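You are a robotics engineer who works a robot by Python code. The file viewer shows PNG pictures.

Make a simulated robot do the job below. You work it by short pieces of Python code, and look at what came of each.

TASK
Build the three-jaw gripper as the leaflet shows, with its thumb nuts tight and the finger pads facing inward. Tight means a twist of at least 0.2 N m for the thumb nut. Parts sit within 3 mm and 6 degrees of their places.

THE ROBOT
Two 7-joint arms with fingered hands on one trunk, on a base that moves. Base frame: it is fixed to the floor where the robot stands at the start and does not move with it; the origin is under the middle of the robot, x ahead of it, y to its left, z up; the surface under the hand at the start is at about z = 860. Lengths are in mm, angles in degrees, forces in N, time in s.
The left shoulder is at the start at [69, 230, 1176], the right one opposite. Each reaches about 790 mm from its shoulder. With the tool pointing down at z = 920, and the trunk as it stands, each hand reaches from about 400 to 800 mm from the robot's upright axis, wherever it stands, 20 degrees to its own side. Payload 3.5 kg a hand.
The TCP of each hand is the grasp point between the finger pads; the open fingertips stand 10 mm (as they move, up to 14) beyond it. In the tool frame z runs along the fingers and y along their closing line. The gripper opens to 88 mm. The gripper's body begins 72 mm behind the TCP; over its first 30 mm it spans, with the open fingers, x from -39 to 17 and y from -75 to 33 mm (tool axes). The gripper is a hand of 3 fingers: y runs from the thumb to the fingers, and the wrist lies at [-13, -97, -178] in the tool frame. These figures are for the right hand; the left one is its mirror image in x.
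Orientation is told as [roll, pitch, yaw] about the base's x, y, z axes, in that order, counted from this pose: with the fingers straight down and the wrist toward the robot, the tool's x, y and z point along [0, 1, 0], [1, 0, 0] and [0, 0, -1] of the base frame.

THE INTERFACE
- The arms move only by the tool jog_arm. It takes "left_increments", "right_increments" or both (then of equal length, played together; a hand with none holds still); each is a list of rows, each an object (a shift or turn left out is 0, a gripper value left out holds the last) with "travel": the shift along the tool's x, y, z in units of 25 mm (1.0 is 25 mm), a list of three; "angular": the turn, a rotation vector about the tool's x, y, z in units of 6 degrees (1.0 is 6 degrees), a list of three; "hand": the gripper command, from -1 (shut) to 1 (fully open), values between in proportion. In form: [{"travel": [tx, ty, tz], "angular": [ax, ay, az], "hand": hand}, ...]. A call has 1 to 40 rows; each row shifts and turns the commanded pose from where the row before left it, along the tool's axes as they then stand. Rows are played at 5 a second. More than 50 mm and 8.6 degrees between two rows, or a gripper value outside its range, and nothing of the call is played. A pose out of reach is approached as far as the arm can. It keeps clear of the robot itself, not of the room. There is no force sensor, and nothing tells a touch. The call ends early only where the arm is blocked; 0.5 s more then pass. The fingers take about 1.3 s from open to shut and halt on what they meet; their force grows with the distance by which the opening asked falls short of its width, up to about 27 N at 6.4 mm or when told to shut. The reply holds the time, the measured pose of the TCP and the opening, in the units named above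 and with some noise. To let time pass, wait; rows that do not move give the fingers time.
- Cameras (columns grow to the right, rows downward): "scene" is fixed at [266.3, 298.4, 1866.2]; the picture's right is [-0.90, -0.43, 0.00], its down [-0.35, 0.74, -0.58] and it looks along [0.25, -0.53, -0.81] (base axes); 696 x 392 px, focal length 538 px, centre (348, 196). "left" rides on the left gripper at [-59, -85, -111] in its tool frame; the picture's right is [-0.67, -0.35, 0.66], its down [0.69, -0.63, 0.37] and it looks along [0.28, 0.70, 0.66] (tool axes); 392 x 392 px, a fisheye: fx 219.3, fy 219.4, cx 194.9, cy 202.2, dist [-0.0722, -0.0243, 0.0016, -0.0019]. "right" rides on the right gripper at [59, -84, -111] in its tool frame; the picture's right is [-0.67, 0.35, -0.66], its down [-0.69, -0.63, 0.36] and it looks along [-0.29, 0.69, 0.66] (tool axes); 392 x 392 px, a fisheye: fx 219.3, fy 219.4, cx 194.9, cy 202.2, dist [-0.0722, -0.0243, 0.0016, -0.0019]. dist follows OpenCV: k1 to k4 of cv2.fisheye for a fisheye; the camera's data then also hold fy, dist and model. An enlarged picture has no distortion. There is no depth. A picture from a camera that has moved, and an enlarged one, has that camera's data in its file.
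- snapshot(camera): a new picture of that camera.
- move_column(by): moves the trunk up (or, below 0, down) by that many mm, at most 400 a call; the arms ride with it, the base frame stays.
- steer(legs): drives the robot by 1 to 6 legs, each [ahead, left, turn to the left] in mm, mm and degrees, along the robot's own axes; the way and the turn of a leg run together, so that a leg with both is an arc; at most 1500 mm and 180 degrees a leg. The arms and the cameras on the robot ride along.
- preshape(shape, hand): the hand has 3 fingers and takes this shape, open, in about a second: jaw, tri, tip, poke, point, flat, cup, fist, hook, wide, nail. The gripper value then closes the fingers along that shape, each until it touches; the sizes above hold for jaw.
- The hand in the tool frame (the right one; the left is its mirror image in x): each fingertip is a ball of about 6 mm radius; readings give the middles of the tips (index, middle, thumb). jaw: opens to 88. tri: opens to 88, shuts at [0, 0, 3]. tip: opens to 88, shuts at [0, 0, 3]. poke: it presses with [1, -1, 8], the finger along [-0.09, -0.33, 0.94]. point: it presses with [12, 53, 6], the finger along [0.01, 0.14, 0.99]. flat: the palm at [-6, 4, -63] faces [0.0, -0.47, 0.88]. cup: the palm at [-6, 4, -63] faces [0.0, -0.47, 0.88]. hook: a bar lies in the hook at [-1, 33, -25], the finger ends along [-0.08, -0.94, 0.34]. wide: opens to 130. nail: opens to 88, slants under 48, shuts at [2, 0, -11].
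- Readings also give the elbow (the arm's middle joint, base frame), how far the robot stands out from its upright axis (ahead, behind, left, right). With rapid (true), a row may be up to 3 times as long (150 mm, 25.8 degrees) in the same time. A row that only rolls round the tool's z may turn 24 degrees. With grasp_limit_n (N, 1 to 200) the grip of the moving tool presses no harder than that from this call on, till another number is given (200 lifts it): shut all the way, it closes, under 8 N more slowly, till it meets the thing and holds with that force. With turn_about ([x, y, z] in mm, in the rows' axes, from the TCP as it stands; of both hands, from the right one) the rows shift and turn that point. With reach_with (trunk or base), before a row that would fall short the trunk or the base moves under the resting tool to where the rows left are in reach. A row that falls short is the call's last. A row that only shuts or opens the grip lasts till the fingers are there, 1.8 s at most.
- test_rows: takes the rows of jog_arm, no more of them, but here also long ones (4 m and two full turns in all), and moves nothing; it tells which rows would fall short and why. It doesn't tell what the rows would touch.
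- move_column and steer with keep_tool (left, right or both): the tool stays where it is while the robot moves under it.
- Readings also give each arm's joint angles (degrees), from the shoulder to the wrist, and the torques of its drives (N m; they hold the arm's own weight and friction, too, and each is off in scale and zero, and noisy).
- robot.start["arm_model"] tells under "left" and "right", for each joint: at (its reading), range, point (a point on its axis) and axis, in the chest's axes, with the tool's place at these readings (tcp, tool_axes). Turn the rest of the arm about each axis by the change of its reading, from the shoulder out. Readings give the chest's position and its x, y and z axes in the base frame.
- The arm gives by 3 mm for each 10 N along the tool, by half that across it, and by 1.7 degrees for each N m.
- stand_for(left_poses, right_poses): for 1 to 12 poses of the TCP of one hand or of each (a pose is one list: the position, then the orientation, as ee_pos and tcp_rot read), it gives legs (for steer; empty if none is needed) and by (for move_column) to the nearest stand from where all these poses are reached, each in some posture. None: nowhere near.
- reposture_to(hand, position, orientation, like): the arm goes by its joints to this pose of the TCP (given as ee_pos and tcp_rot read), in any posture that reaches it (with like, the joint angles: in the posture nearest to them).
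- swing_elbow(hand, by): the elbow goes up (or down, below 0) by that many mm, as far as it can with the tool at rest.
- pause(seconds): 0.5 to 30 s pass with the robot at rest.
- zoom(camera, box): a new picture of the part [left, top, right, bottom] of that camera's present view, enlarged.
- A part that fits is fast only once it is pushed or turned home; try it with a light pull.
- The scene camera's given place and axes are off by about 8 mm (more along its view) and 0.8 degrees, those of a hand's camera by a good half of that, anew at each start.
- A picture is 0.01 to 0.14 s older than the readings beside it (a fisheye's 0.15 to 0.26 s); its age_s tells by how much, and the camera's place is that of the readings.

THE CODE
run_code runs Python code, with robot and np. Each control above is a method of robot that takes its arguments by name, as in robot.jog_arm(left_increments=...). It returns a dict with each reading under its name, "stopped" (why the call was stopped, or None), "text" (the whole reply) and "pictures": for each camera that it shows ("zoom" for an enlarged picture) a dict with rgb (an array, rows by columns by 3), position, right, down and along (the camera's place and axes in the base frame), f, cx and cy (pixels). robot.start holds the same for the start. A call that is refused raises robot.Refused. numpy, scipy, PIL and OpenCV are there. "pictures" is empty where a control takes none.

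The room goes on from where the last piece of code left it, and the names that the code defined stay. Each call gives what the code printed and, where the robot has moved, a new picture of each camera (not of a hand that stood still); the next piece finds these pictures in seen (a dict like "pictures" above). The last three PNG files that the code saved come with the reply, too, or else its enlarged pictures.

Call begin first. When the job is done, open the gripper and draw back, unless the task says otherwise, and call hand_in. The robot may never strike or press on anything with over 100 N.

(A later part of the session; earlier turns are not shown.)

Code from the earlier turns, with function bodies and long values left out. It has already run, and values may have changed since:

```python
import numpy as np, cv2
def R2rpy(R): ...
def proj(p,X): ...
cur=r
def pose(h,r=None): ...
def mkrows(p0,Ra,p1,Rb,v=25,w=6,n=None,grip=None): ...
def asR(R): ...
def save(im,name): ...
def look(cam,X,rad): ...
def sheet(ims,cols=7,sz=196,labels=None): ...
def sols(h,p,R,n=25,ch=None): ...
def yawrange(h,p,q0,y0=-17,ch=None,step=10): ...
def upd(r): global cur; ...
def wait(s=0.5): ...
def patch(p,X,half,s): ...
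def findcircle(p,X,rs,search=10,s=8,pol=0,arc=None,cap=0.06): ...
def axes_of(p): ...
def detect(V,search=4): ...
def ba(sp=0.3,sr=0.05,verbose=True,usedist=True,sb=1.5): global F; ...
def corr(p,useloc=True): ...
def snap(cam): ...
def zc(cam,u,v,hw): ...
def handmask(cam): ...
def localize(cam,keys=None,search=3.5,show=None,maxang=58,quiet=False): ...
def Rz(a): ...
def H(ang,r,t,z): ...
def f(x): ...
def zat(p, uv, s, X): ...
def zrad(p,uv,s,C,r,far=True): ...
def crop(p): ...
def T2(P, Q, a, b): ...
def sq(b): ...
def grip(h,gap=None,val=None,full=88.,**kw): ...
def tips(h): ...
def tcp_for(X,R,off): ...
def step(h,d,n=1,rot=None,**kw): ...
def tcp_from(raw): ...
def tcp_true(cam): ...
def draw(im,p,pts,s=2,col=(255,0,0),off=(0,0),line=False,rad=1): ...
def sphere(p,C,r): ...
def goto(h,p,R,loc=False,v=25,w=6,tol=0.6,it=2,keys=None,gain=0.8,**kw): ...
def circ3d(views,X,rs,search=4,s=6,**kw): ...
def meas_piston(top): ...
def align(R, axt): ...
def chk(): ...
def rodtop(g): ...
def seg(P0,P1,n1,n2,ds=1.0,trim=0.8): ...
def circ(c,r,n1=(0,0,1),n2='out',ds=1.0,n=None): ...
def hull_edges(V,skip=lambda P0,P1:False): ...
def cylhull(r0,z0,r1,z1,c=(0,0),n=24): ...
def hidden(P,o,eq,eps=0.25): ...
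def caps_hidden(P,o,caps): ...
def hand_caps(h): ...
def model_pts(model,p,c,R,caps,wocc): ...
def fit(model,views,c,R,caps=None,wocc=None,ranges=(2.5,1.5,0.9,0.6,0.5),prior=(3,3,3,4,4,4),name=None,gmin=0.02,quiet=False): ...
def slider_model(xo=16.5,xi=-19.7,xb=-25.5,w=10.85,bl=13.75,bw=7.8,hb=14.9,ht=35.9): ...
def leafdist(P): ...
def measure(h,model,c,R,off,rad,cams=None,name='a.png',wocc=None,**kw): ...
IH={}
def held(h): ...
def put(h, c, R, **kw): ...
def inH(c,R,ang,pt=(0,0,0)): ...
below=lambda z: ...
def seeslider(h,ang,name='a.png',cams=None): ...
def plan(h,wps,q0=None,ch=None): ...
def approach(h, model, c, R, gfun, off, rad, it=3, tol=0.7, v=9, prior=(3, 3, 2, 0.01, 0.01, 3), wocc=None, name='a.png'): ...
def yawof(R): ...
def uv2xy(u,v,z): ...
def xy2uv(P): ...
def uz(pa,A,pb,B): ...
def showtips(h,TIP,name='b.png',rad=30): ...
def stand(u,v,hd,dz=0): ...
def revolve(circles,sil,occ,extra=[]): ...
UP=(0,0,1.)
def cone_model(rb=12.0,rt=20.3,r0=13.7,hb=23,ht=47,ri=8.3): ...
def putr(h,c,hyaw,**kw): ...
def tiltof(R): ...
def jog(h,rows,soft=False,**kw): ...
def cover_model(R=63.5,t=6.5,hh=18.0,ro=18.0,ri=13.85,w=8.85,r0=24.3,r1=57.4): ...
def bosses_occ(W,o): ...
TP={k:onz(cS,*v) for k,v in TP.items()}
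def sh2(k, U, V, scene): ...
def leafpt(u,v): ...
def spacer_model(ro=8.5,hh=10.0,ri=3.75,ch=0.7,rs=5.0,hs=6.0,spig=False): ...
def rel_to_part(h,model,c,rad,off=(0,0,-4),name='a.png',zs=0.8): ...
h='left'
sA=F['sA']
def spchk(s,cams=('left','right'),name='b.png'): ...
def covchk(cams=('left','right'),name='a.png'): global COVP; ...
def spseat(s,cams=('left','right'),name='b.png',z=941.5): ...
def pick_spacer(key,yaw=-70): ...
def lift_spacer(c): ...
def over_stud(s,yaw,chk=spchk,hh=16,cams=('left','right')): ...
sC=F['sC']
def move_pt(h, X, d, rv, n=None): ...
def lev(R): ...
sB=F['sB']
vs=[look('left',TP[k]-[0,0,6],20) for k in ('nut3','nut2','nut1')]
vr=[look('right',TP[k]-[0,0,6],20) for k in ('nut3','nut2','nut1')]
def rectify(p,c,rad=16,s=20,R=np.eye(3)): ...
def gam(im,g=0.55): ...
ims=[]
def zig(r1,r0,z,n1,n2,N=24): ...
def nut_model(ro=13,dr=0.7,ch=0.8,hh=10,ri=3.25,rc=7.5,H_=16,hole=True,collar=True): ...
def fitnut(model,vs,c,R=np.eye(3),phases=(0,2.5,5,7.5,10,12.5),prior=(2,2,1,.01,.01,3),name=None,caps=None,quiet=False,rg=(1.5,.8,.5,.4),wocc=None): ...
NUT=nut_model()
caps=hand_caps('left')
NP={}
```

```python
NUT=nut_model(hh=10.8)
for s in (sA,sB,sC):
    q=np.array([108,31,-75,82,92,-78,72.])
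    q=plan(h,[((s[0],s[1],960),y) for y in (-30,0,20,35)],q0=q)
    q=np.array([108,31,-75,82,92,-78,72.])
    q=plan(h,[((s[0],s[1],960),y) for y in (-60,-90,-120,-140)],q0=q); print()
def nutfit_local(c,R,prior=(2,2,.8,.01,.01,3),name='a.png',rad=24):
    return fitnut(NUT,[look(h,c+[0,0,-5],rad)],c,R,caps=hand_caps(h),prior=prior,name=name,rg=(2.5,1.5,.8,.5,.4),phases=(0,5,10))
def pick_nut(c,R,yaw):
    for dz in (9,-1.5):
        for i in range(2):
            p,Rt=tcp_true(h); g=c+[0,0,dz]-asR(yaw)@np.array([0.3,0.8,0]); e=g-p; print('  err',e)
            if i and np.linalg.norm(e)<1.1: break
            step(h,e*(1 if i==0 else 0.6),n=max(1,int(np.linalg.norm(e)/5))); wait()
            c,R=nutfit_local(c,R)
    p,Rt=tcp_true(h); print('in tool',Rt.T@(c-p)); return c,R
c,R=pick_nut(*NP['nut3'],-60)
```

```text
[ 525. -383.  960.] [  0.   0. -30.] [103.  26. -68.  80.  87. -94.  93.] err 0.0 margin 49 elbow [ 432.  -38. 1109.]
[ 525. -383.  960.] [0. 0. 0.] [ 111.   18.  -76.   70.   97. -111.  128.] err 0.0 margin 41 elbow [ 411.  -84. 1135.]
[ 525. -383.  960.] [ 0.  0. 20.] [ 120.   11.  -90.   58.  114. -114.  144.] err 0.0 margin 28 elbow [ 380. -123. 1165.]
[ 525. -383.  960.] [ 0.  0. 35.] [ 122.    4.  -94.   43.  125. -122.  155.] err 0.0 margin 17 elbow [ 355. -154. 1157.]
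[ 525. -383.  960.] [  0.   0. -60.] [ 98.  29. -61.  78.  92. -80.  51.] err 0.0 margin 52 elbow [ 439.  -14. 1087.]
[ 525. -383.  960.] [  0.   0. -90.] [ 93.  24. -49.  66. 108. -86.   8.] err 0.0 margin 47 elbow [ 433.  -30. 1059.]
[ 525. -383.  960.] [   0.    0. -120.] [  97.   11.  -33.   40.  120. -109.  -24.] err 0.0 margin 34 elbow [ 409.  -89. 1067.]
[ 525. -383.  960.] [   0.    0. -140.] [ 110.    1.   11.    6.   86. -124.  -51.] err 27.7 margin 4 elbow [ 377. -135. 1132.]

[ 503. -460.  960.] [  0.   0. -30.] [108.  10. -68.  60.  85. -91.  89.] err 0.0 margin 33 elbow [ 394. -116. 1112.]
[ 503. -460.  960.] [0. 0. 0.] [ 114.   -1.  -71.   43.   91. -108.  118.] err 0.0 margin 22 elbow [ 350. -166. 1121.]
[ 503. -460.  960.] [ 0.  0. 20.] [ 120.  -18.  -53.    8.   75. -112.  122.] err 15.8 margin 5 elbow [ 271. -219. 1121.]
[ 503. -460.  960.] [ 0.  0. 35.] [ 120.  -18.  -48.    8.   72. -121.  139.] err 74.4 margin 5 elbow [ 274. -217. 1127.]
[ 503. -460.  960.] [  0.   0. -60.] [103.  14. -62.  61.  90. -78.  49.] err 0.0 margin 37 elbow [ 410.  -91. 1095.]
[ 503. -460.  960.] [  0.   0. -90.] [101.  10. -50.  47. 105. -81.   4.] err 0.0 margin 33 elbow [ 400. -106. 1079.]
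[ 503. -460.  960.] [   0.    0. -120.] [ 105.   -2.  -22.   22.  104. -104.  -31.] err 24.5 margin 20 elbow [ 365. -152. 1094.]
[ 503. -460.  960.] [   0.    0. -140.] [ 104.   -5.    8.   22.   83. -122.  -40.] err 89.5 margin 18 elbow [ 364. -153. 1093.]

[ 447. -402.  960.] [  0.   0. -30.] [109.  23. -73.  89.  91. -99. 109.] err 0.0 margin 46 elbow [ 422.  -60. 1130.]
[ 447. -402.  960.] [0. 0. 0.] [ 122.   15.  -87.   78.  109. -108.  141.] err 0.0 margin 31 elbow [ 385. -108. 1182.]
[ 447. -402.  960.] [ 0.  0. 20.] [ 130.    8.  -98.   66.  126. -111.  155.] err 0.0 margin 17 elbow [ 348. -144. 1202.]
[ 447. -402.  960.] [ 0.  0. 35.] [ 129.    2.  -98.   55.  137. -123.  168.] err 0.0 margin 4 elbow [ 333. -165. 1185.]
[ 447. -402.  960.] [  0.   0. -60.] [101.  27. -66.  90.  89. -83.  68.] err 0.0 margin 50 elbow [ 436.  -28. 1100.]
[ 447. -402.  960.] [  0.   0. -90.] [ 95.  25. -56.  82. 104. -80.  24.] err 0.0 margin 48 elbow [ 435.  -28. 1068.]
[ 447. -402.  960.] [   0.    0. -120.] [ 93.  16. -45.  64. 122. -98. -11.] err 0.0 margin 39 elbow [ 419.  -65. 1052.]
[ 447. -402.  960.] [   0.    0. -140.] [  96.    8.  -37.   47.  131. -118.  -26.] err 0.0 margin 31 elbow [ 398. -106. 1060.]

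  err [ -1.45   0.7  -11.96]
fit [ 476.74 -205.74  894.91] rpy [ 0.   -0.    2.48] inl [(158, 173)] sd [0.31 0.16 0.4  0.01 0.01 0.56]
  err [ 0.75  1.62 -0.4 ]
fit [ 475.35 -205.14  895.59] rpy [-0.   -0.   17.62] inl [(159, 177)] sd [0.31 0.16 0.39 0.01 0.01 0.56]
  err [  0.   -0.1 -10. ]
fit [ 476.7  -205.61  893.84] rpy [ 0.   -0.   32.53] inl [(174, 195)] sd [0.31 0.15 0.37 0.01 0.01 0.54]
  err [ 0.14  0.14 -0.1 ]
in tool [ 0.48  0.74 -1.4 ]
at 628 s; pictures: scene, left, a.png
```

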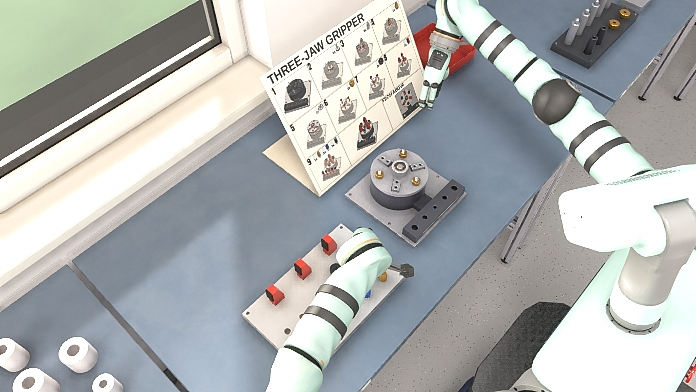

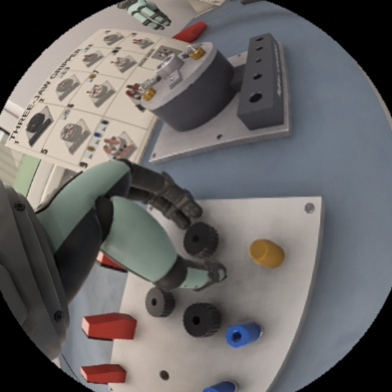

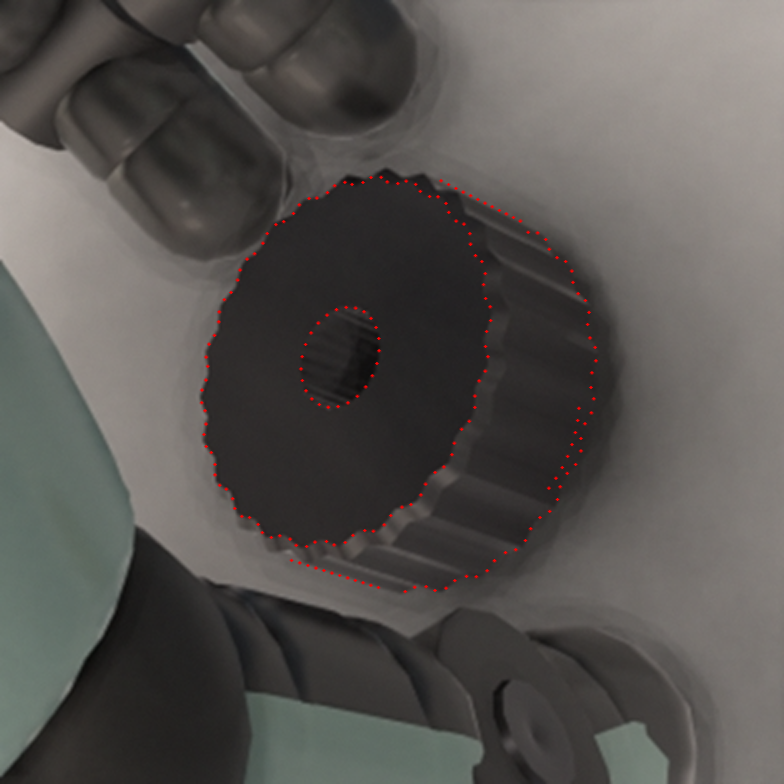

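```python
grip(h,val=-1,grasp_limit_n=10); wait(1.0); tips(h)
c1,R1=nutfit_local(c,R,prior=(2,2,.8,2,2,3))
step(h,(0,0,10),n=3); step(h,(0,0,85),n=5); wait(); tips(h)
def nutmeas(c,R,cams=('left',),name='b.png',loc=False,prior=(2,2,1,3,3,4),rad=26,hand=None,off=(0,0,-8),rg=(2.5,1.5,.8,.5,.4),model=None,quiet=False):
    hand=hand or h
    if loc:
        for k in cams: localize(k,quiet=True)
    vs=[look(k,c+np.array(off),rad) for k in cams]
    caps=hand_caps('left')+hand_caps('right')
    c,R=fitnut(model or NUT,vs,c,R,caps=caps,prior=prior,name=name,rg=rg,phases=(0,-5,5),quiet=quiet)
    p,Rt=tcp_true(hand); IH[hand]=(Rt.T@(c-p),Rt.T@R)
    if not quiet: print('  in hand',IH[hand][0],'z in tool',IH[hand][1][:,2]*57.3)
    return c,R
p,Rt=tcp_true(h)
c2,R2=nutmeas(p+Rt@np.array([0.4,0.8,-1.4]),R1)
```

```text
left gap 19.6 [[-6.9, 14.7, 3.1], [7.4, 15.9, 4.5], [-0.3, -18.8, 3.2]]
left gap 19.1 [[-6.9, 14.7, 3.1], [7.4, 15.9, 4.5], [-0.4, -16.6, 2.4]]
fit [ 476.55 -203.84  893.77] rpy [ 0.64  0.95 33.09] inl [(107, 127)] sd [0.5  0.3  0.61 0.92 0.63 0.88]
left gap 19.1 [[-6.9, 14.7, 3.1], [7.4, 15.9, 4.5], [-0.4, -16.6, 2.4]]
fit [ 474.06 -201.49  990.02] rpy [ 0.67  1.54 32.58] inl [(110, 125)] sd [0.46 0.28 0.58 0.95 0.63 0.87]
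  in hand [ 1.51 -0.97 -1.35] z in tool [  1.29   0.43 -57.28]
at 633 s; pictures: scene, left, a.png, b.png
```

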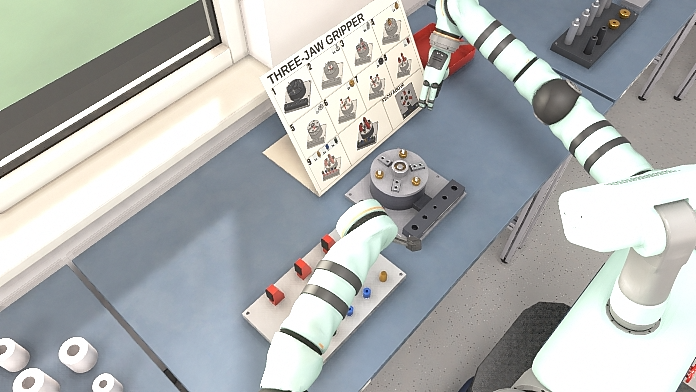

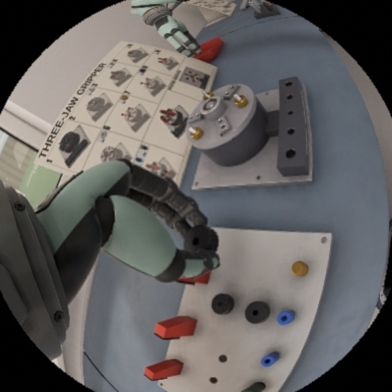

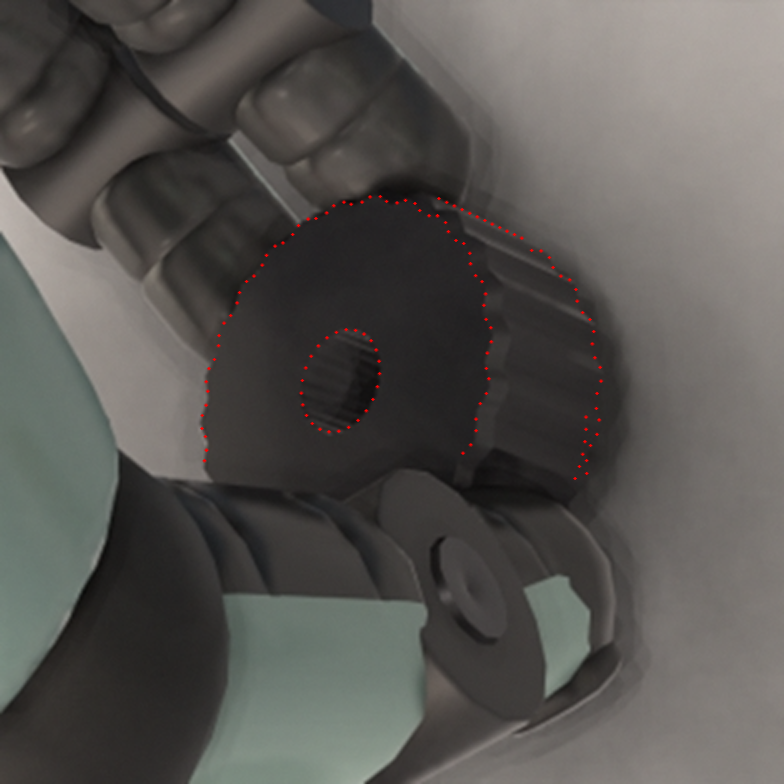

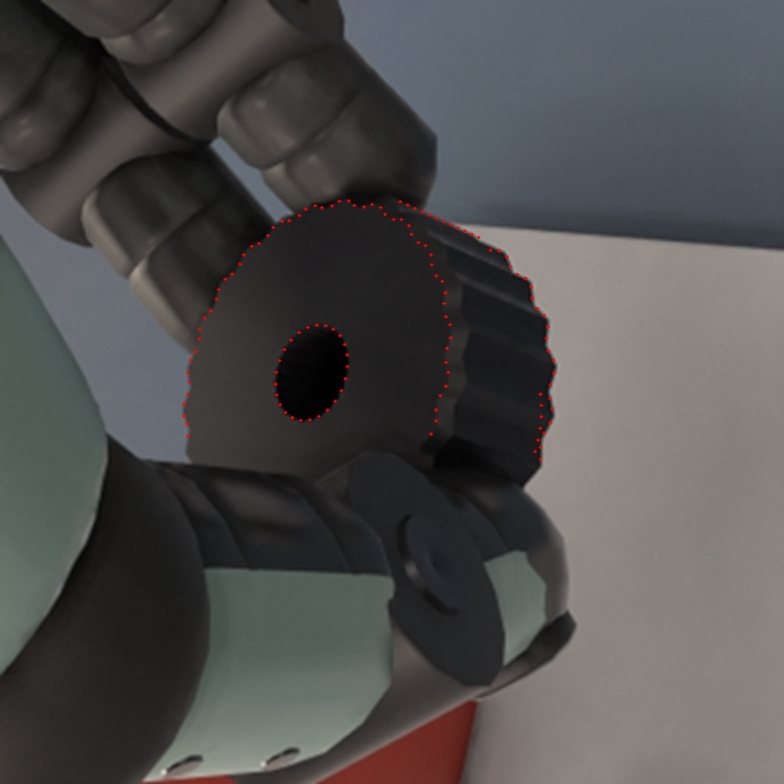

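```python
def nutchk(s,cams=('left','right'),name='b.png',quiet=False):
    for k in cams: localize(k,quiet=True)
    c,R=held(h)
    c2,R2=nutmeas(c,R,cams=cams,name=name,quiet=quiet)
    b=c2+R2@[0,0,-16]-s; print('bottom',b,'top z',round(c2[2],2),'tilt',lev(R2)[:2],'hand yaw',R2rpy(tcp_true(h)[1])); return b,c2,R2
def spinrows(h,ang,piv,dz=0,w=8.4,hand=None):
    # turn by ang (deg, about the world's vertical through piv, given in tool axes), sinking by dz
    p0,Ra=pose(h); n=int(np.ceil(abs(ang)/w-1e-6)); rows=[]; X=p0+Ra@np.array(piv,float); p=p0.copy(); Rc=Ra.copy()
    for i in range(n):
        Q=Rz(ang/n); p1=X+Q@(p-X)+[0,0,dz/n]
        rows+=mkrows(p,Rc,p1,Q@Rc,n=1,grip=hand); p=p1; Rc=Q@Rc
    return rows
putr(h,(sA[0],sA[1],990),-46,it=1)
putr(h,(sA[0],sA[1],980),10,it=1); wait(); localize(h)
putr(h,(sA[0],sA[1],975),10,loc=True,it=2); wait()
b,c2,R2=nutchk(sA)
for i in range(3):
    jog(h,spinrows(h,-40,IH[h][0])); wait(); b,c2,R2=nutchk(sA,name='a.png',quiet=True); print(cur[h+'_joint angles'])
```

```text
left at [ 525.86 -387.46  989.85] [  1.26  -0.75 -45.88] err [ 1.31 -2.41  1.23] q [107.9, 30.5, -71.0, 80.3, 92.3, -81.8, 71.5]
left at [ 526.11 -382.91  978.19] [ 1.4  -0.6   9.98] err [-0.05  1.71 -0.44] q [120.4, 16.1, -87.1, 64.1, 110.1, -111.3, 135.3]
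loc left ['FR', 'm1', 'm2', 'm3', 'sB', 'TFR'] rot [ 0.04  0.04 -0.04] shift [-0.99  1.22  1.31] res 0.11
left at [ 525.97 -384.81  973.28] [ 1.48 -0.52  9.94] err [-0.19 -0.2  -0.35] q [120.1, 15.5, -87.3, 63.7, 109.7, -110.9, 135.5]
fit [ 524.88 -382.67  974.45] rpy [  0.04  -1.07 101.85] inl [(109, 122), (131, 154)] sd [0.09 0.11 0.08 0.32 0.44 0.69]
  in hand [ 2.34 -0.69 -1.12] z in tool [  0.41   0.6  -57.3 ]
bottom [-0.13  0.94  6.96] top z 974.45 tilt [-1.04 -0.26] hand yaw [ 1.48 -0.52  9.94]
bottom [0.45 0.57 6.45] top z 973.95 tilt [-0.64  0.13] hand yaw [  0.92  -0.57 -30.03]
[111.2, 28.5, -77.3, 80.8, 91.5, -87.8, 93.6]
bottom [-0.05  0.5   6.4 ] top z 973.89 tilt [0.88 0.38] hand yaw [  1.12  -0.61 -70.04]
[101.1, 31.8, -64.6, 78.0, 99.7, -73.8, 36.6]
bottom [-1.34 -0.63  6.18] top z 973.67 tilt [ 1.12 -0.64] hand yaw [   0.89   -0.61 -109.93]
[98.3, 22.8, -52.1, 55.8, 126.5, -90.7, -15.7]
at 648 s; pictures: scene, left, b.png, a.png
```

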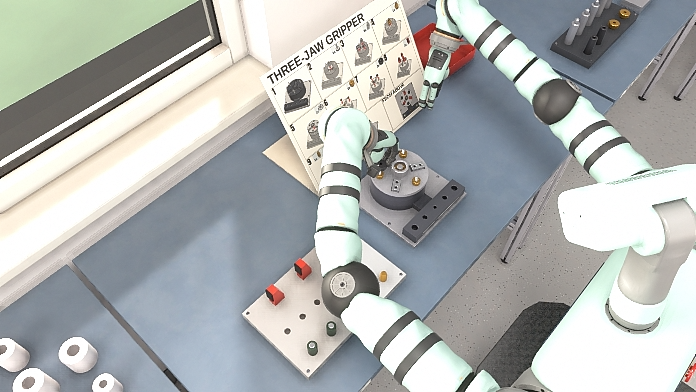

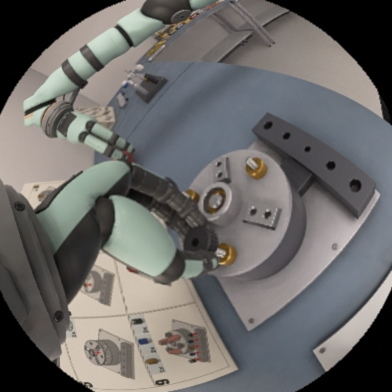

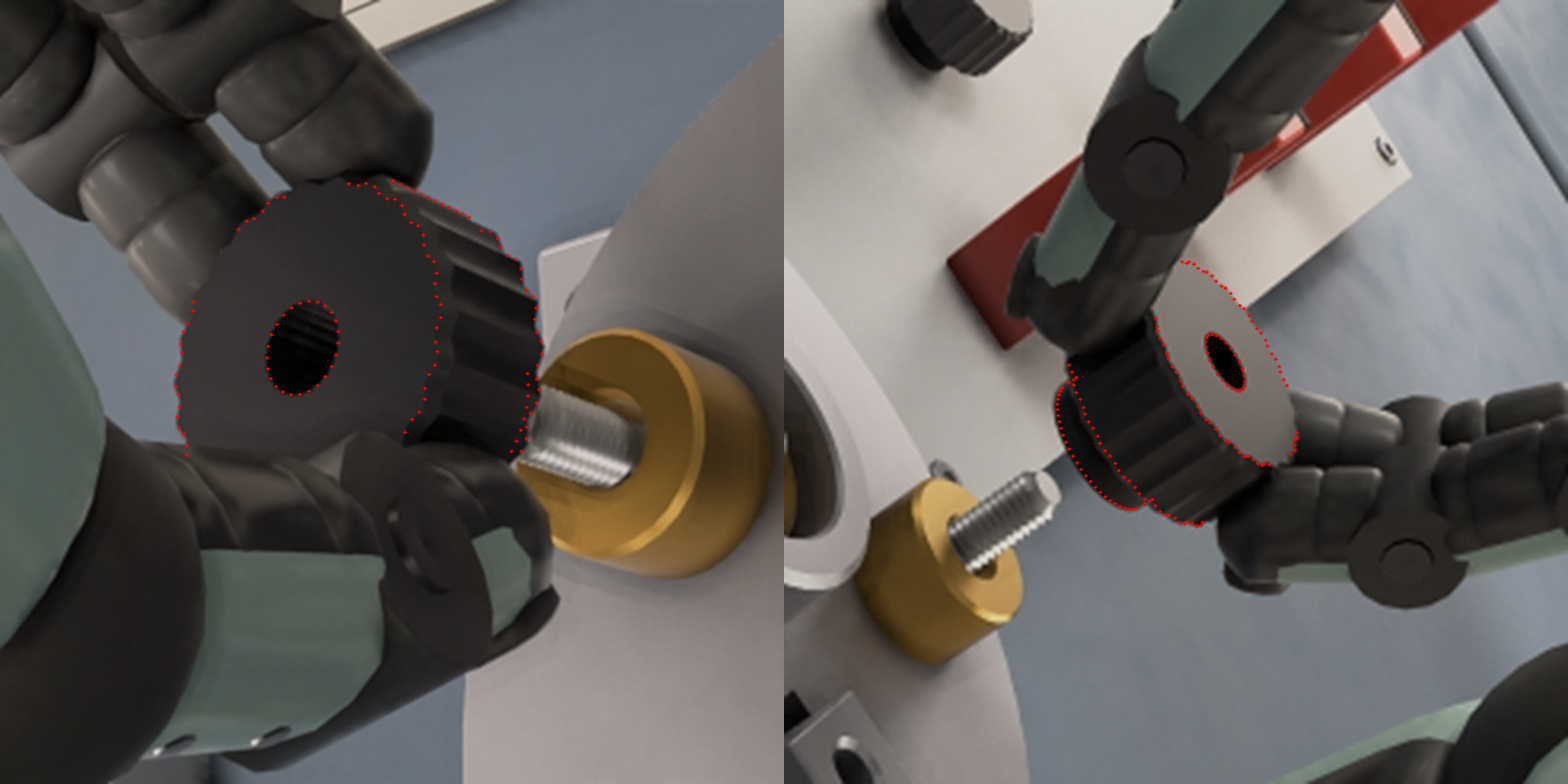

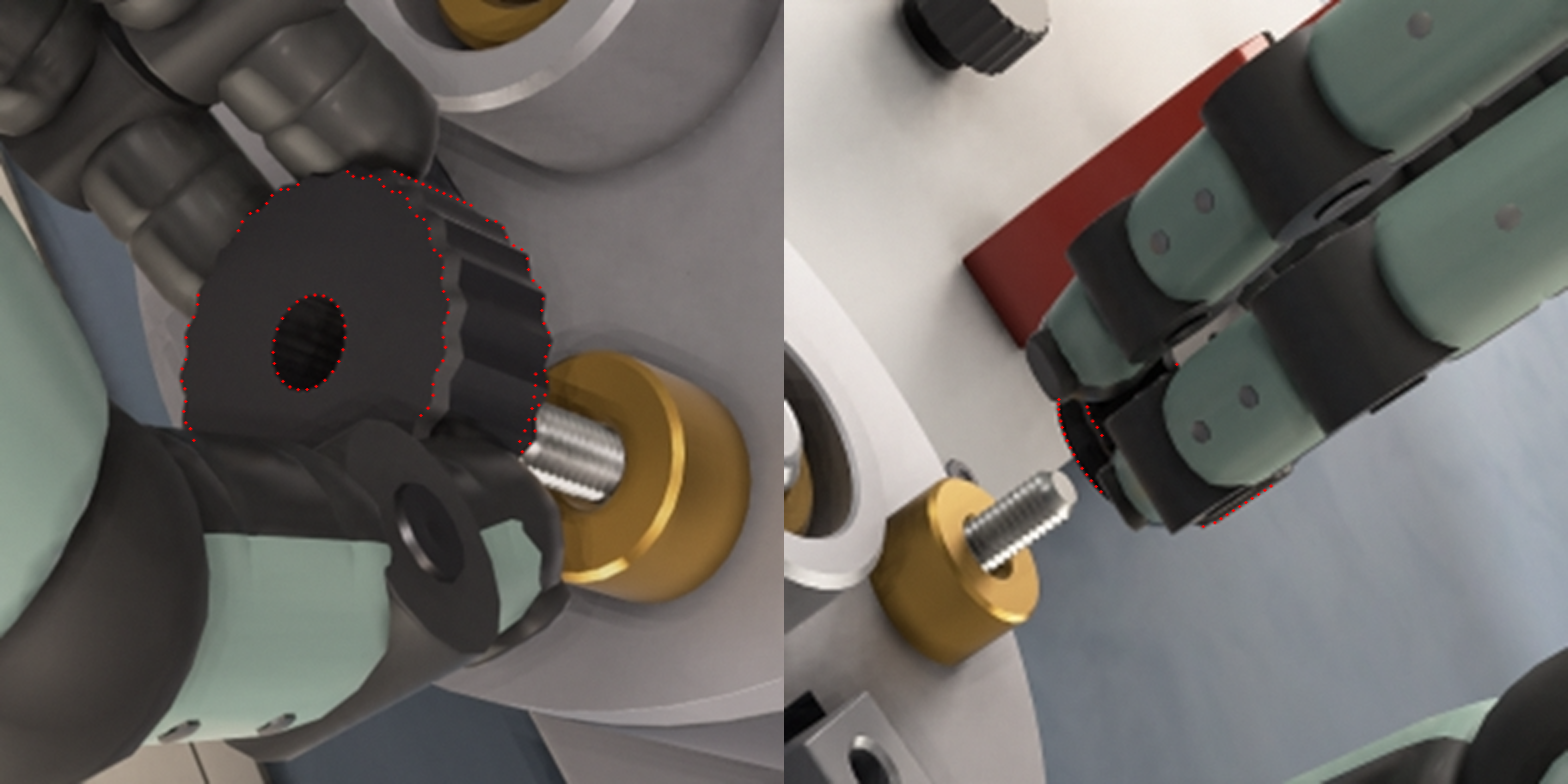

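```python
jog(h,spinrows(h,122,IH[h][0])); wait(); b,c2,R2=nutchk(sA,quiet=True)
move_pt(h,sA+b,(-b[0]*.7,-b[1]*.7,2.5-b[2]),lev(R2)*0.8); wait(); b,c2,R2=nutchk(sA,quiet=True)
for i in range(3):
    if np.linalg.norm(b[:2])<0.5: break
    step(h,(-b[0]*.7,-b[1]*.7,0.3*(2-b[2]))); wait(); b,c2,R2=nutchk(sA,quiet=True)
if np.linalg.norm(b[:2])<0.8:
    step(h,(-b[0]*.5,-b[1]*.5,-b[2]-2),n=3); wait(); b,c2,R2=nutchk(sA); print(tcp_true(h)[0])
```

```text
bottom [0.66 2.23 5.74] top z 973.23 tilt [-0.6  0.8] hand yaw [ 1.28 -0.76 12.  ]
bottom [-0.69  0.61  2.47] top z 969.97 tilt [0.04 0.05] hand yaw [ 0.75 -0.01 11.97]
bottom [0.14 0.09 2.3 ] top z 969.79 tilt [0.08 0.06] hand yaw [ 0.74  0.07 11.95]
fit [ 525.8  -382.68  966.63] rpy [  0.03   0.23 103.27] inl [(108, 120), (132, 152)] sd [0.09 0.11 0.09 0.32 0.45 0.67]
  in hand [ 2.62 -1.02 -0.82] z in tool [  0.99   0.   -57.29]
bottom [ 0.87  0.58 -0.87] top z 966.63 tilt [0.23 0.03] hand yaw [ 0.75  0.02 11.95]
[ 527.33 -385.02  965.77]
at 655 s; pictures: scene, left, b.png
```

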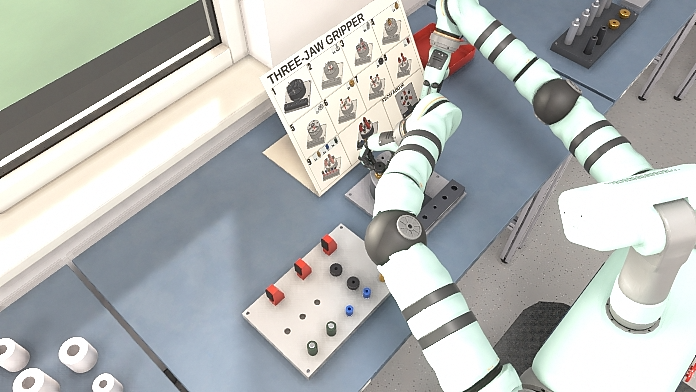

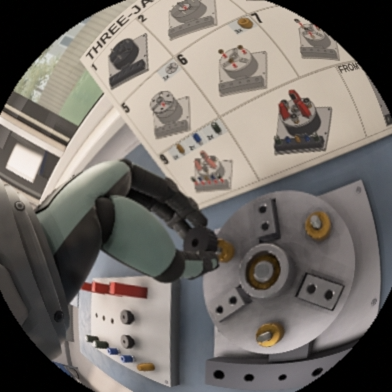

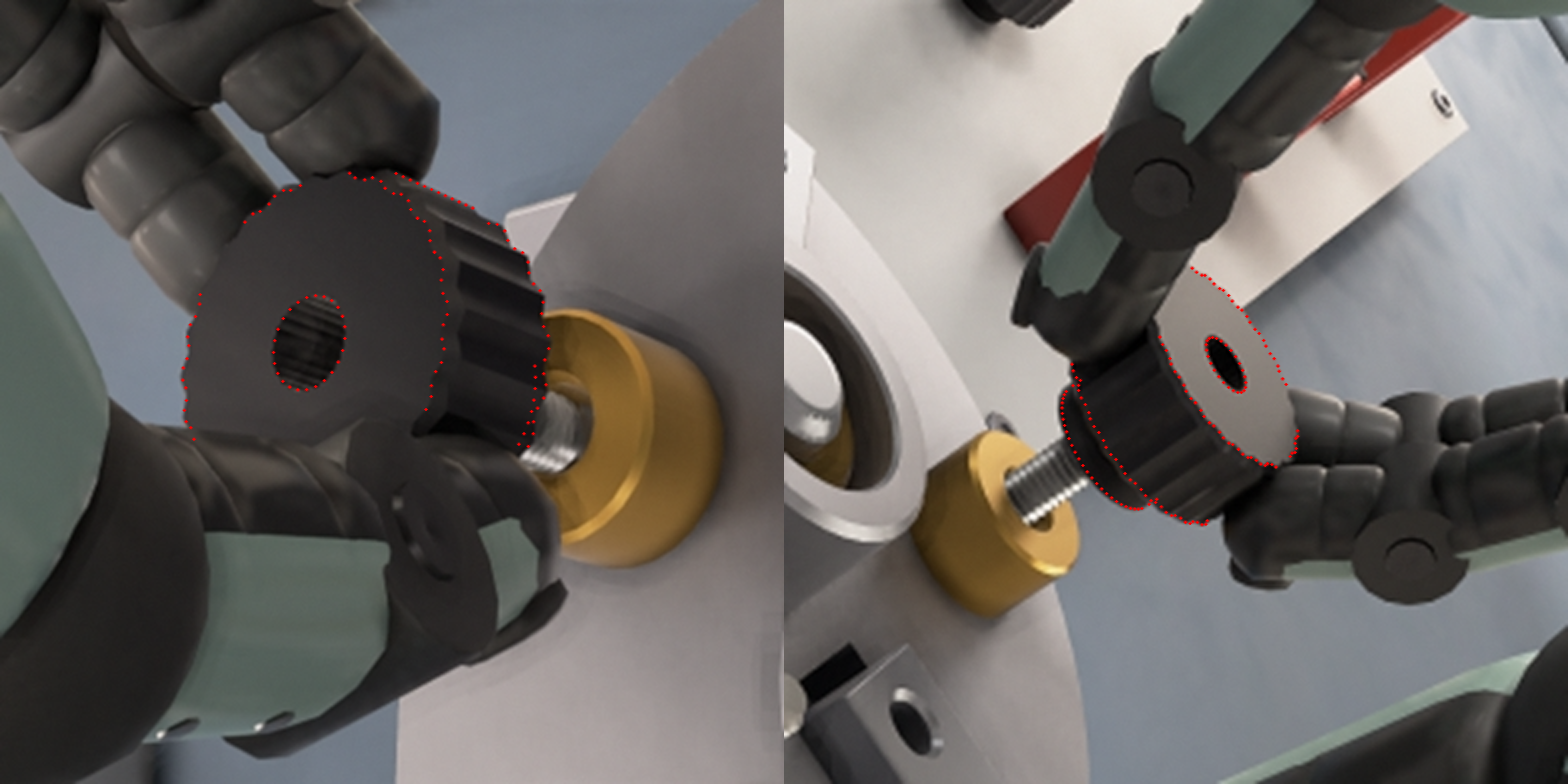

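```python
for i in range(2):
    step(h,(-b[0]*.7,-b[1]*.7,-1.5),n=2); wait(); b,c2,R2=nutchk(sA); print(tcp_true(h)[0])
```

```text
fit [ 525.09 -384.08  965.53] rpy [  0.15   0.1  103.3 ] inl [(110, 122), (137, 154)] sd [0.09 0.11 0.09 0.32 0.46 0.68]
  in hand [ 2.59 -1.17 -0.96] z in tool [  0.9    0.06 -57.29]
bottom [ 0.12 -0.8  -1.97] top z 965.53 tilt [ 0.14 -0.12] hand yaw [ 0.79  0.09 11.96]
[ 526.77 -386.36  964.53]
fit [ 525.2  -382.74  963.91] rpy [  0.04   0.16 103.15] inl [(102, 119), (135, 150)] sd [0.09 0.12 0.09 0.33 0.48 0.69]
  in hand [ 2.72 -0.93 -0.68] z in tool [  0.94   0.06 -57.29]
bottom [ 0.27  0.53 -3.58] top z 963.91 tilt [ 0.17 -0.  ] hand yaw [ 0.78 -0.02 11.96]
[ 526.68 -385.2   963.2 ]
at 658 s; pictures: scene, b.png
```

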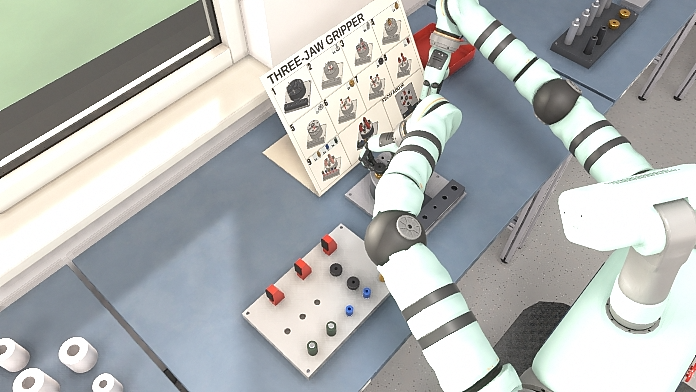

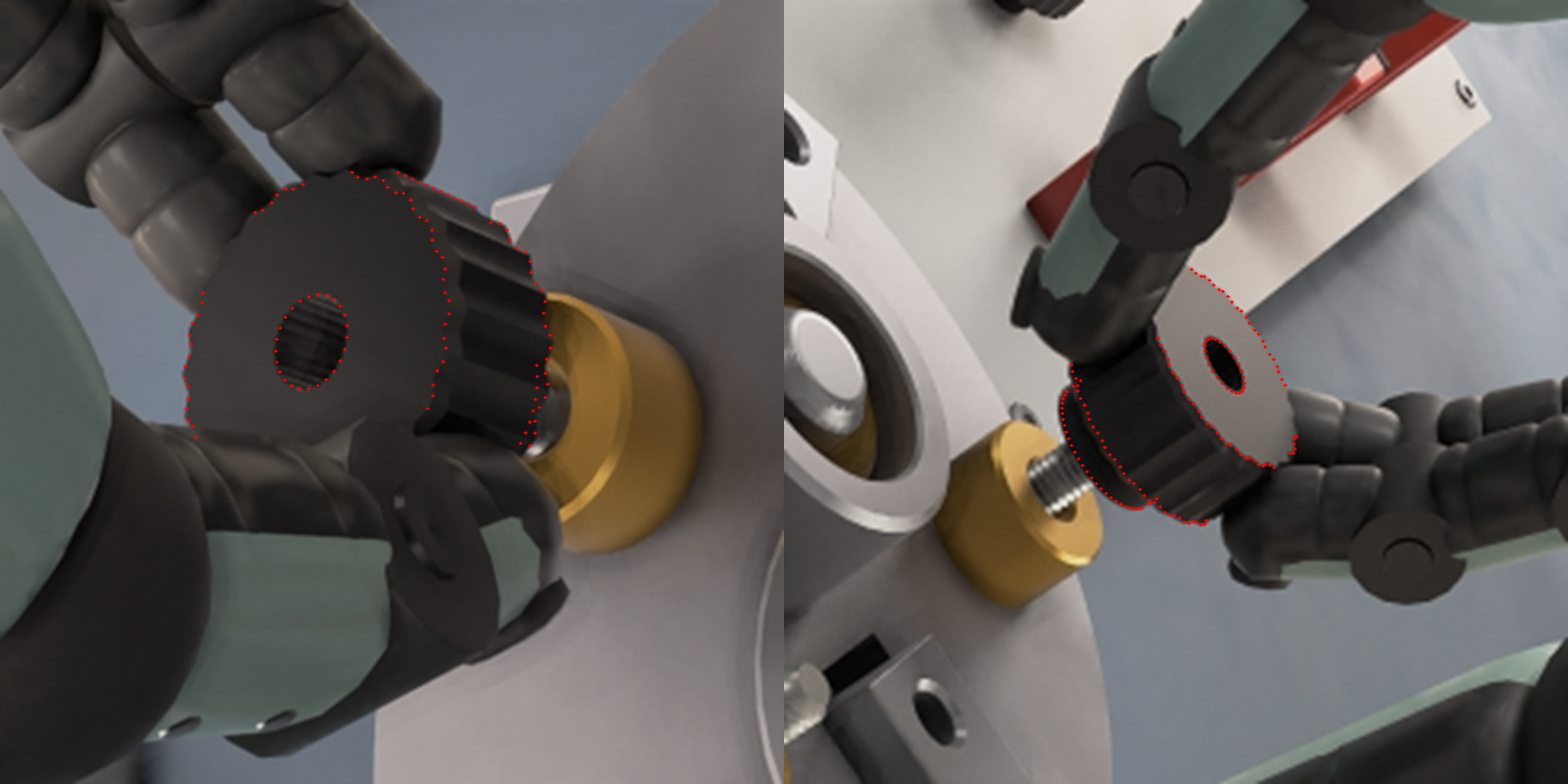

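```python
zprev=c2[2]
for i in range(5):
    step(h,(-b[0]*.5,-b[1]*.5,-1.5),n=2); wait(); b,c2,R2=nutchk(sA); print(tcp_true(h)[0],cur['left_joint torques'] if 'left_joint torques' in cur else '')
    if zprev-c2[2]<0.4: break
    zprev=c2[2]
print([k for k in cur if k.startswith('left')])
```

```text
fit [ 524.52 -383.08  962.01] rpy [  0.06   0.57 103.05] inl [(105, 121), (138, 153)] sd [0.09 0.12 0.09 0.32 0.45 0.69]
  in hand [ 2.57 -1.15 -0.89] z in tool [  1.31   0.07 -57.28]
bottom [-0.39  0.09 -5.48] top z 962.01 tilt [0.57 0.07] hand yaw [ 0.74 -0.02 11.94]
[ 526.18 -385.34  961.09] [15.53, 6.66, 3.89, -2.07, -0.26, -0.23, 0.1]
fit [ 525.17 -383.67  961.19] rpy [  0.18   0.01 103.08] inl [(103, 119), (137, 152)] sd [0.09 0.12 0.09 0.32 0.46 0.67]
  in hand [ 2.71 -1.04 -0.81] z in tool [  0.76   0.17 -57.29]
bottom [ 0.19 -0.36 -6.31] top z 961.19 tilt [ 0.05 -0.18] hand yaw [ 0.75  0.01 11.95]
[ 526.74 -386.09  960.34] [15.46, 6.63, 3.93, -2.14, -0.32, -0.18, 0.13]
fit [ 524.76 -383.48  960.33] rpy [ -0.05  -0.21 105.28] inl [(107, 123), (138, 158)] sd [0.09 0.11 0.09 0.32 0.46 0.66]
  in hand [ 2.24 -1.12 -1.1 ] z in tool [  0.54  -0.01 -57.3 ]
bottom [-0.17 -0.1  -7.16] top z 960.33 tilt [-0.22 -0.  ] hand yaw [ 0.75 -0.03 11.93]
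[ 526.31 -385.43  959.2 ] [14.65, 6.63, 3.25, -2.18, -0.21, -0.31, 0.08]
fit [ 524.86 -383.4   960.24] rpy [ -0.06  -0.27 105.34] inl [(112, 122), (139, 158)] sd [0.09 0.11 0.09 0.32 0.46 0.65]
  in hand [ 2.87 -1.01 -1.52] z in tool [  0.5   0.  -57.3]
bottom [-0.08 -0.   -7.26] top z 960.24 tilt [-0.27 -0.01] hand yaw [ 0.77 -0.04 11.97]
[ 526.44 -385.97  958.68] [13.55, 5.86, 3.12, -1.95, -0.13, -0.01, 0.1]
['left_ee_pos', 'left_tcp_rot', 'left_finger_gap', 'left_shape', 'left_fingertips', 'left_joint angles', 'left_joint torques', 'left_elbow']
at 662 s; pictures: scene, left, b.png
```

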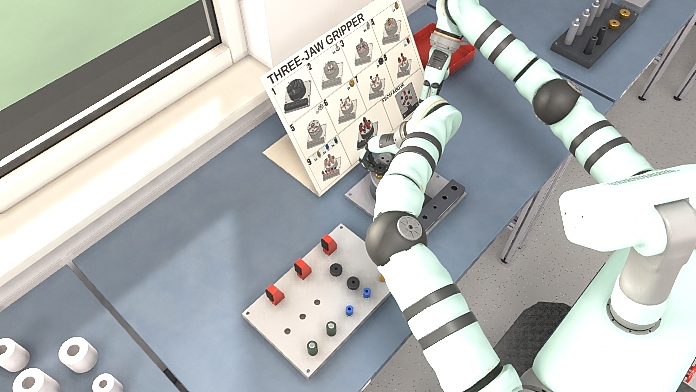

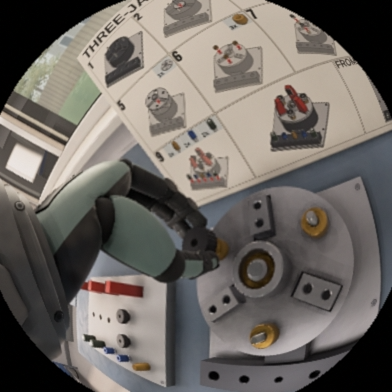

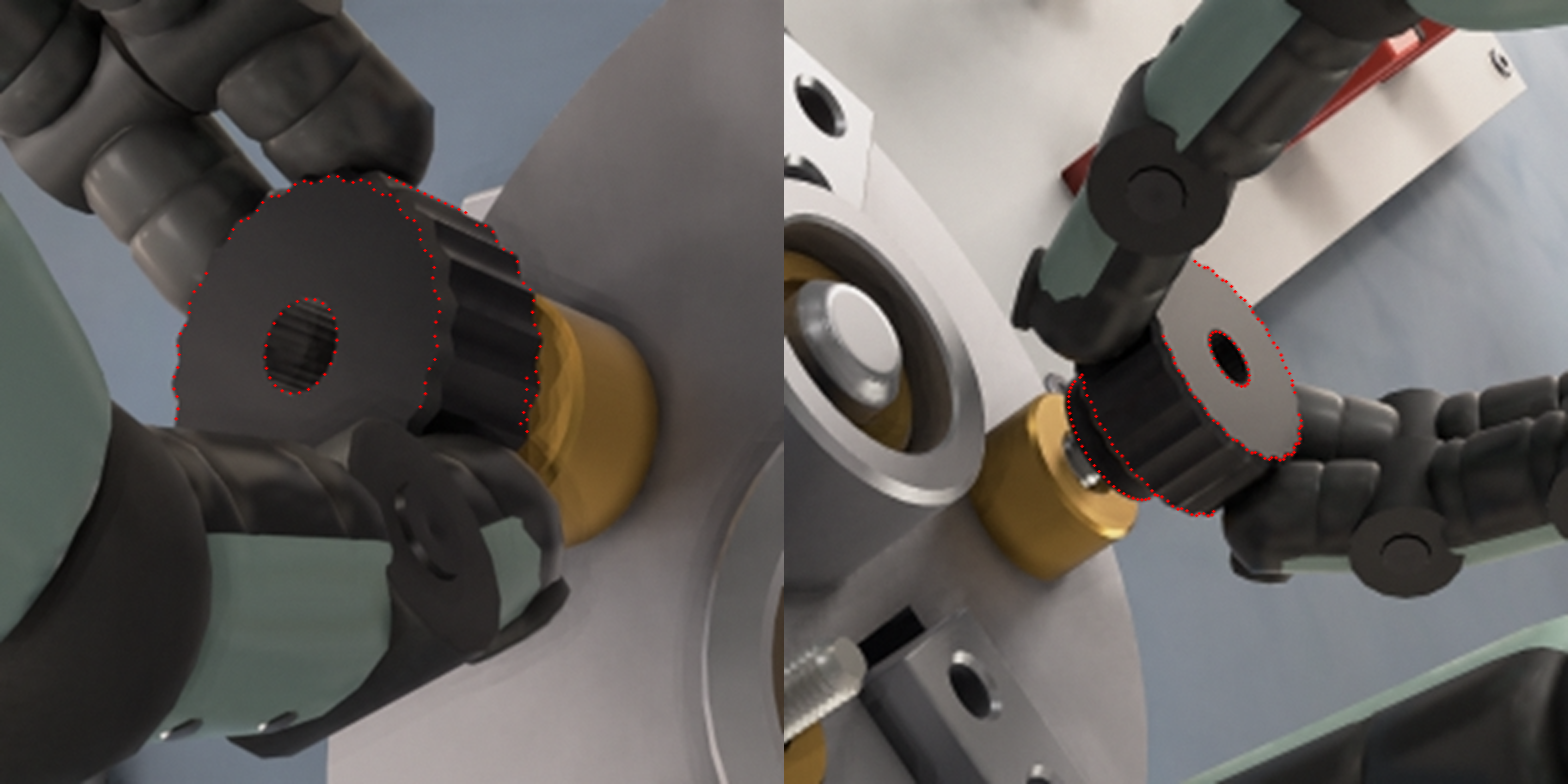

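```python
for i in range(3):
    jog(h,spinrows(h,-40,IH[h][0],dz=-0.1)); wait(); b,c2,R2=nutchk(sA); print(tcp_true(h)[0],cur['left_joint torques']); tips(h)
```

```text
fit [ 524.91 -383.31  960.02] rpy [-0.07 -0.26 66.58] inl [(109, 123), (135, 156)] sd [0.09 0.08 0.07 0.34 0.45 0.67]
  in hand [ 2.5  -0.36 -1.76] z in tool [  0.38   0.   -57.3 ]
bottom [ 0.02  0.08 -7.47] top z 960.02 tilt [-0.21  0.17] hand yaw [  0.65  -0.06 -27.97]
[ 524.07 -385.67  958.24] [13.19, 4.98, 3.75, -0.55, 0.26, -0.09, 0.03]
left gap 19.6 [[-6.9, 15.1, 2.6], [6.7, 15.7, 3.0], [1.1, -16.3, 1.8]]
fit [ 524.71 -383.45  960.05] rpy [-0.03 -0.18 38.94] inl [(107, 122), (77, 88)] sd [0.08 0.08 0.08 0.55 0.45 0.72]
  in hand [ 2.47 -1.08 -1.65] z in tool [  0.67   0.19 -57.3 ]
bottom [-0.18 -0.11 -7.45] top z 960.05 tilt [-0.09  0.16] hand yaw [  0.85  -0.17 -67.73]
[ 522.85 -385.39  958.36] [15.76, 4.4, 4.88, -0.18, 0.01, 0.29, 0.11]
left gap 19.7 [[-7.7, 14.6, 2.5], [6.8, 14.5, 3.5], [1.1, -16.8, 2.2]]
fit [ 524.62 -383.5   959.82] rpy [-0.23  0.06  0.42] inl [(104, 113), (22, 23)] sd [0.08 0.13 0.13 0.75 0.72 0.85]
  in hand [ 2.92 -1.07 -2.08] z in tool [  0.48   0.1  -57.3 ]
bottom [-0.33 -0.24 -7.68] top z 959.82 tilt [ 0.23 -0.06] hand yaw [   0.5    -0.34 -108.15]
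[ 521.53 -383.62  957.71] [14.9, 4.7, 3.0, 1.32, 0.25, -0.01, 0.07]
left gap 18.4 [[-7.7, 14.6, 2.5], [6.8, 14.5, 3.5], [-0.6, -16.7, 2.4]]
at 668 s; pictures: scene, left, b.png
```

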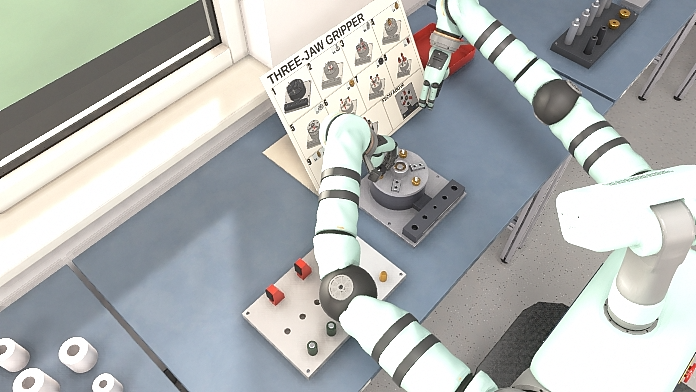

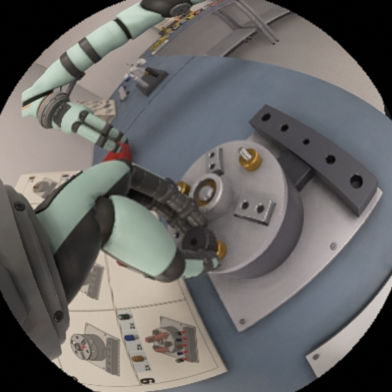

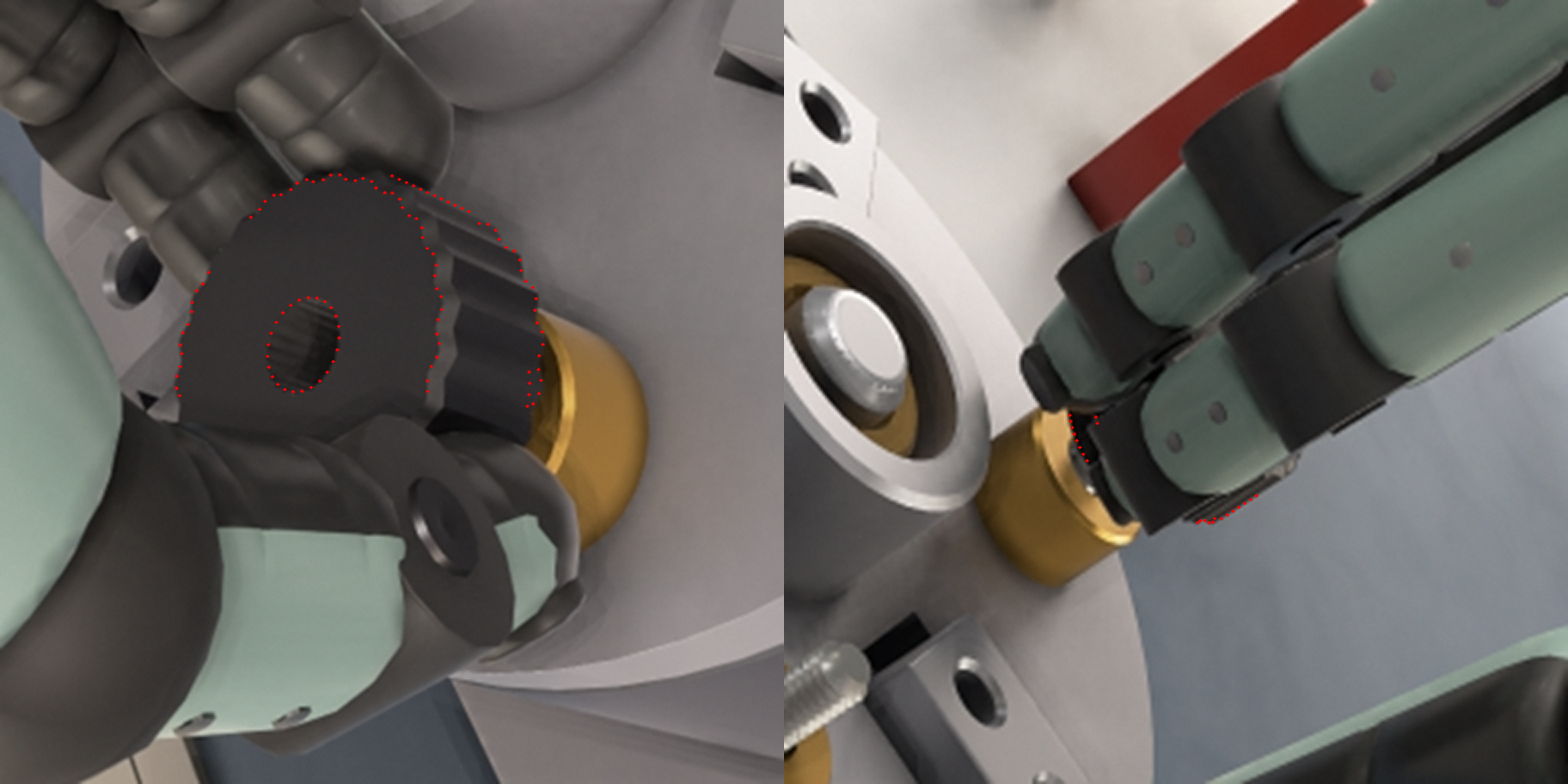

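```python
NOFF=np.array([1.0,-0.5,0.0])
NS={}
def nutstate(s,key,cams=('left','right'),name='b.png'):
    for k in cams: localize(k,quiet=True)
    z0,ph=NS.get(key,(960,0))
    vs=[look(k,np.array([s[0],s[1],z0-8]),24) for k in cams]
    c,R=fitnut(NUT,vs,np.array([s[0],s[1],z0]),Rz(ph),caps=hand_caps('left')+hand_caps('right'),prior=(.5,.5,1,.3,.3,4),name=name,rg=(1.5,.8,.5,.4),phases=(0,-5,5),quiet=True)
    ph=yawof(R)%15; NS[key]=(c[2],ph); p,Rt=tcp_true(h)
    print(' nut',key,'top %.2f phase %.1f'%(c[2],ph),'off',c[:2]-s[:2],fit.info,'in tool',Rt.T@(c-p),'yaw %.1f'%R2rpy(Rt)[2]); return c
def regrasp(s,key,y0,gap=33,dzt=0.6,cams=('left','right')):
    grip(h,gap)
    p,Rt=tcp_true(h); piv=Rt.T@(np.array([s[0],s[1],p[2]])-p); yaw=R2rpy(Rt)[2]
    jog(h,mkrows(*pose(h),pose(h)[0]+[0,0,3],pose(h)[1],n=1)+spinrows(h,y0-yaw,piv)); wait()
    for i in range(3):
        localize(h,quiet=True); p,Rt=tcp_true(h); Rg=asR(y0); g=np.array([s[0],s[1],max(NS[key][0]-dzt,956.3)])-Rg@NOFF; e=g-p
        if i and np.linalg.norm(e[:2])<0.9 and abs(e[2])<0.8: break
        jog(h,mkrows(p,Rt,p+e*np.array([.7,.7,.9]),Rg if i==0 else Rt,n=1)); wait()
    return nutstate(s,key,cams)
def stroke(s,key,ang,F_=10,w=8.4):
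    grip(h,val=-1,grasp_limit_n=F_); wait(0.5)
    localize(h,quiet=True); p,Rt=tcp_true(h); piv=Rt.T@(np.array([s[0],s[1],p[2]])-p)
    jog(h,spinrows(h,-ang,piv,dz=-ang/360*1.0,w=w)); wait()
    print(' after stroke',cur[h+'_fingertips'],cur[h+'_joint torques'])
NS['A']=(959.85,0.4)
for i in range(2):
    regrasp(sA,'A',12); stroke(sA,'A',120)
regrasp(sA,'A',12)
```

```text
left gap 31.6 [[-7.0, 22.4, 2.7], [7.2, 22.8, 2.7], [0.0, -22.8, 2.5]]
 nut A top 960.03 phase 0.5 off [-0.27 -0.16] [(160, 183), (189, 215)] in tool [ 0.99 -1.14 -0.59] yaw 11.8
left gap 22.9 [[-6.9, 14.8, 3.2], [8.2, 15.2, 3.6], [0.2, -19.7, 2.2]]
 after stroke [[-6.4, 12.4, 2.4], [8.1, 14.2, 2.5], [0.3, -17.4, 2.1]] [17.53, 4.14, 4.17, 2.15, 0.82, 0.45, 0.16]
left gap 32.8 [[-6.9, 22.2, 3.3], [7.8, 22.1, 2.9], [-0.2, -23.0, 2.6]]
 nut A top 959.72 phase 5.3 off [-0.28 -0.17] [(159, 174), (188, 203)] in tool [ 1.18 -1.47  0.02] yaw 12.1
left gap 21.1 [[-8.2, 13.4, 3.2], [6.3, 16.0, 2.0], [-0.5, -20.3, 3.3]]
 after stroke [[-6.4, 11.7, 3.2], [6.7, 14.7, 3.2], [1.4, -17.5, 1.9]] [17.75, 4.36, 4.6, 2.0, 0.75, 0.6, 0.17]
left gap 33.5 [[-6.5, 22.2, 2.5], [6.7, 22.3, 2.9], [-0.1, -23.6, 1.0]]
 nut A top 959.41 phase 7.5 off [-0.27 -0.23] [(158, 174), (189, 206)] in tool [ 0.85 -1.08  0.14] yaw 12.2
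at 702 s; pictures: scene, left, b.png
```

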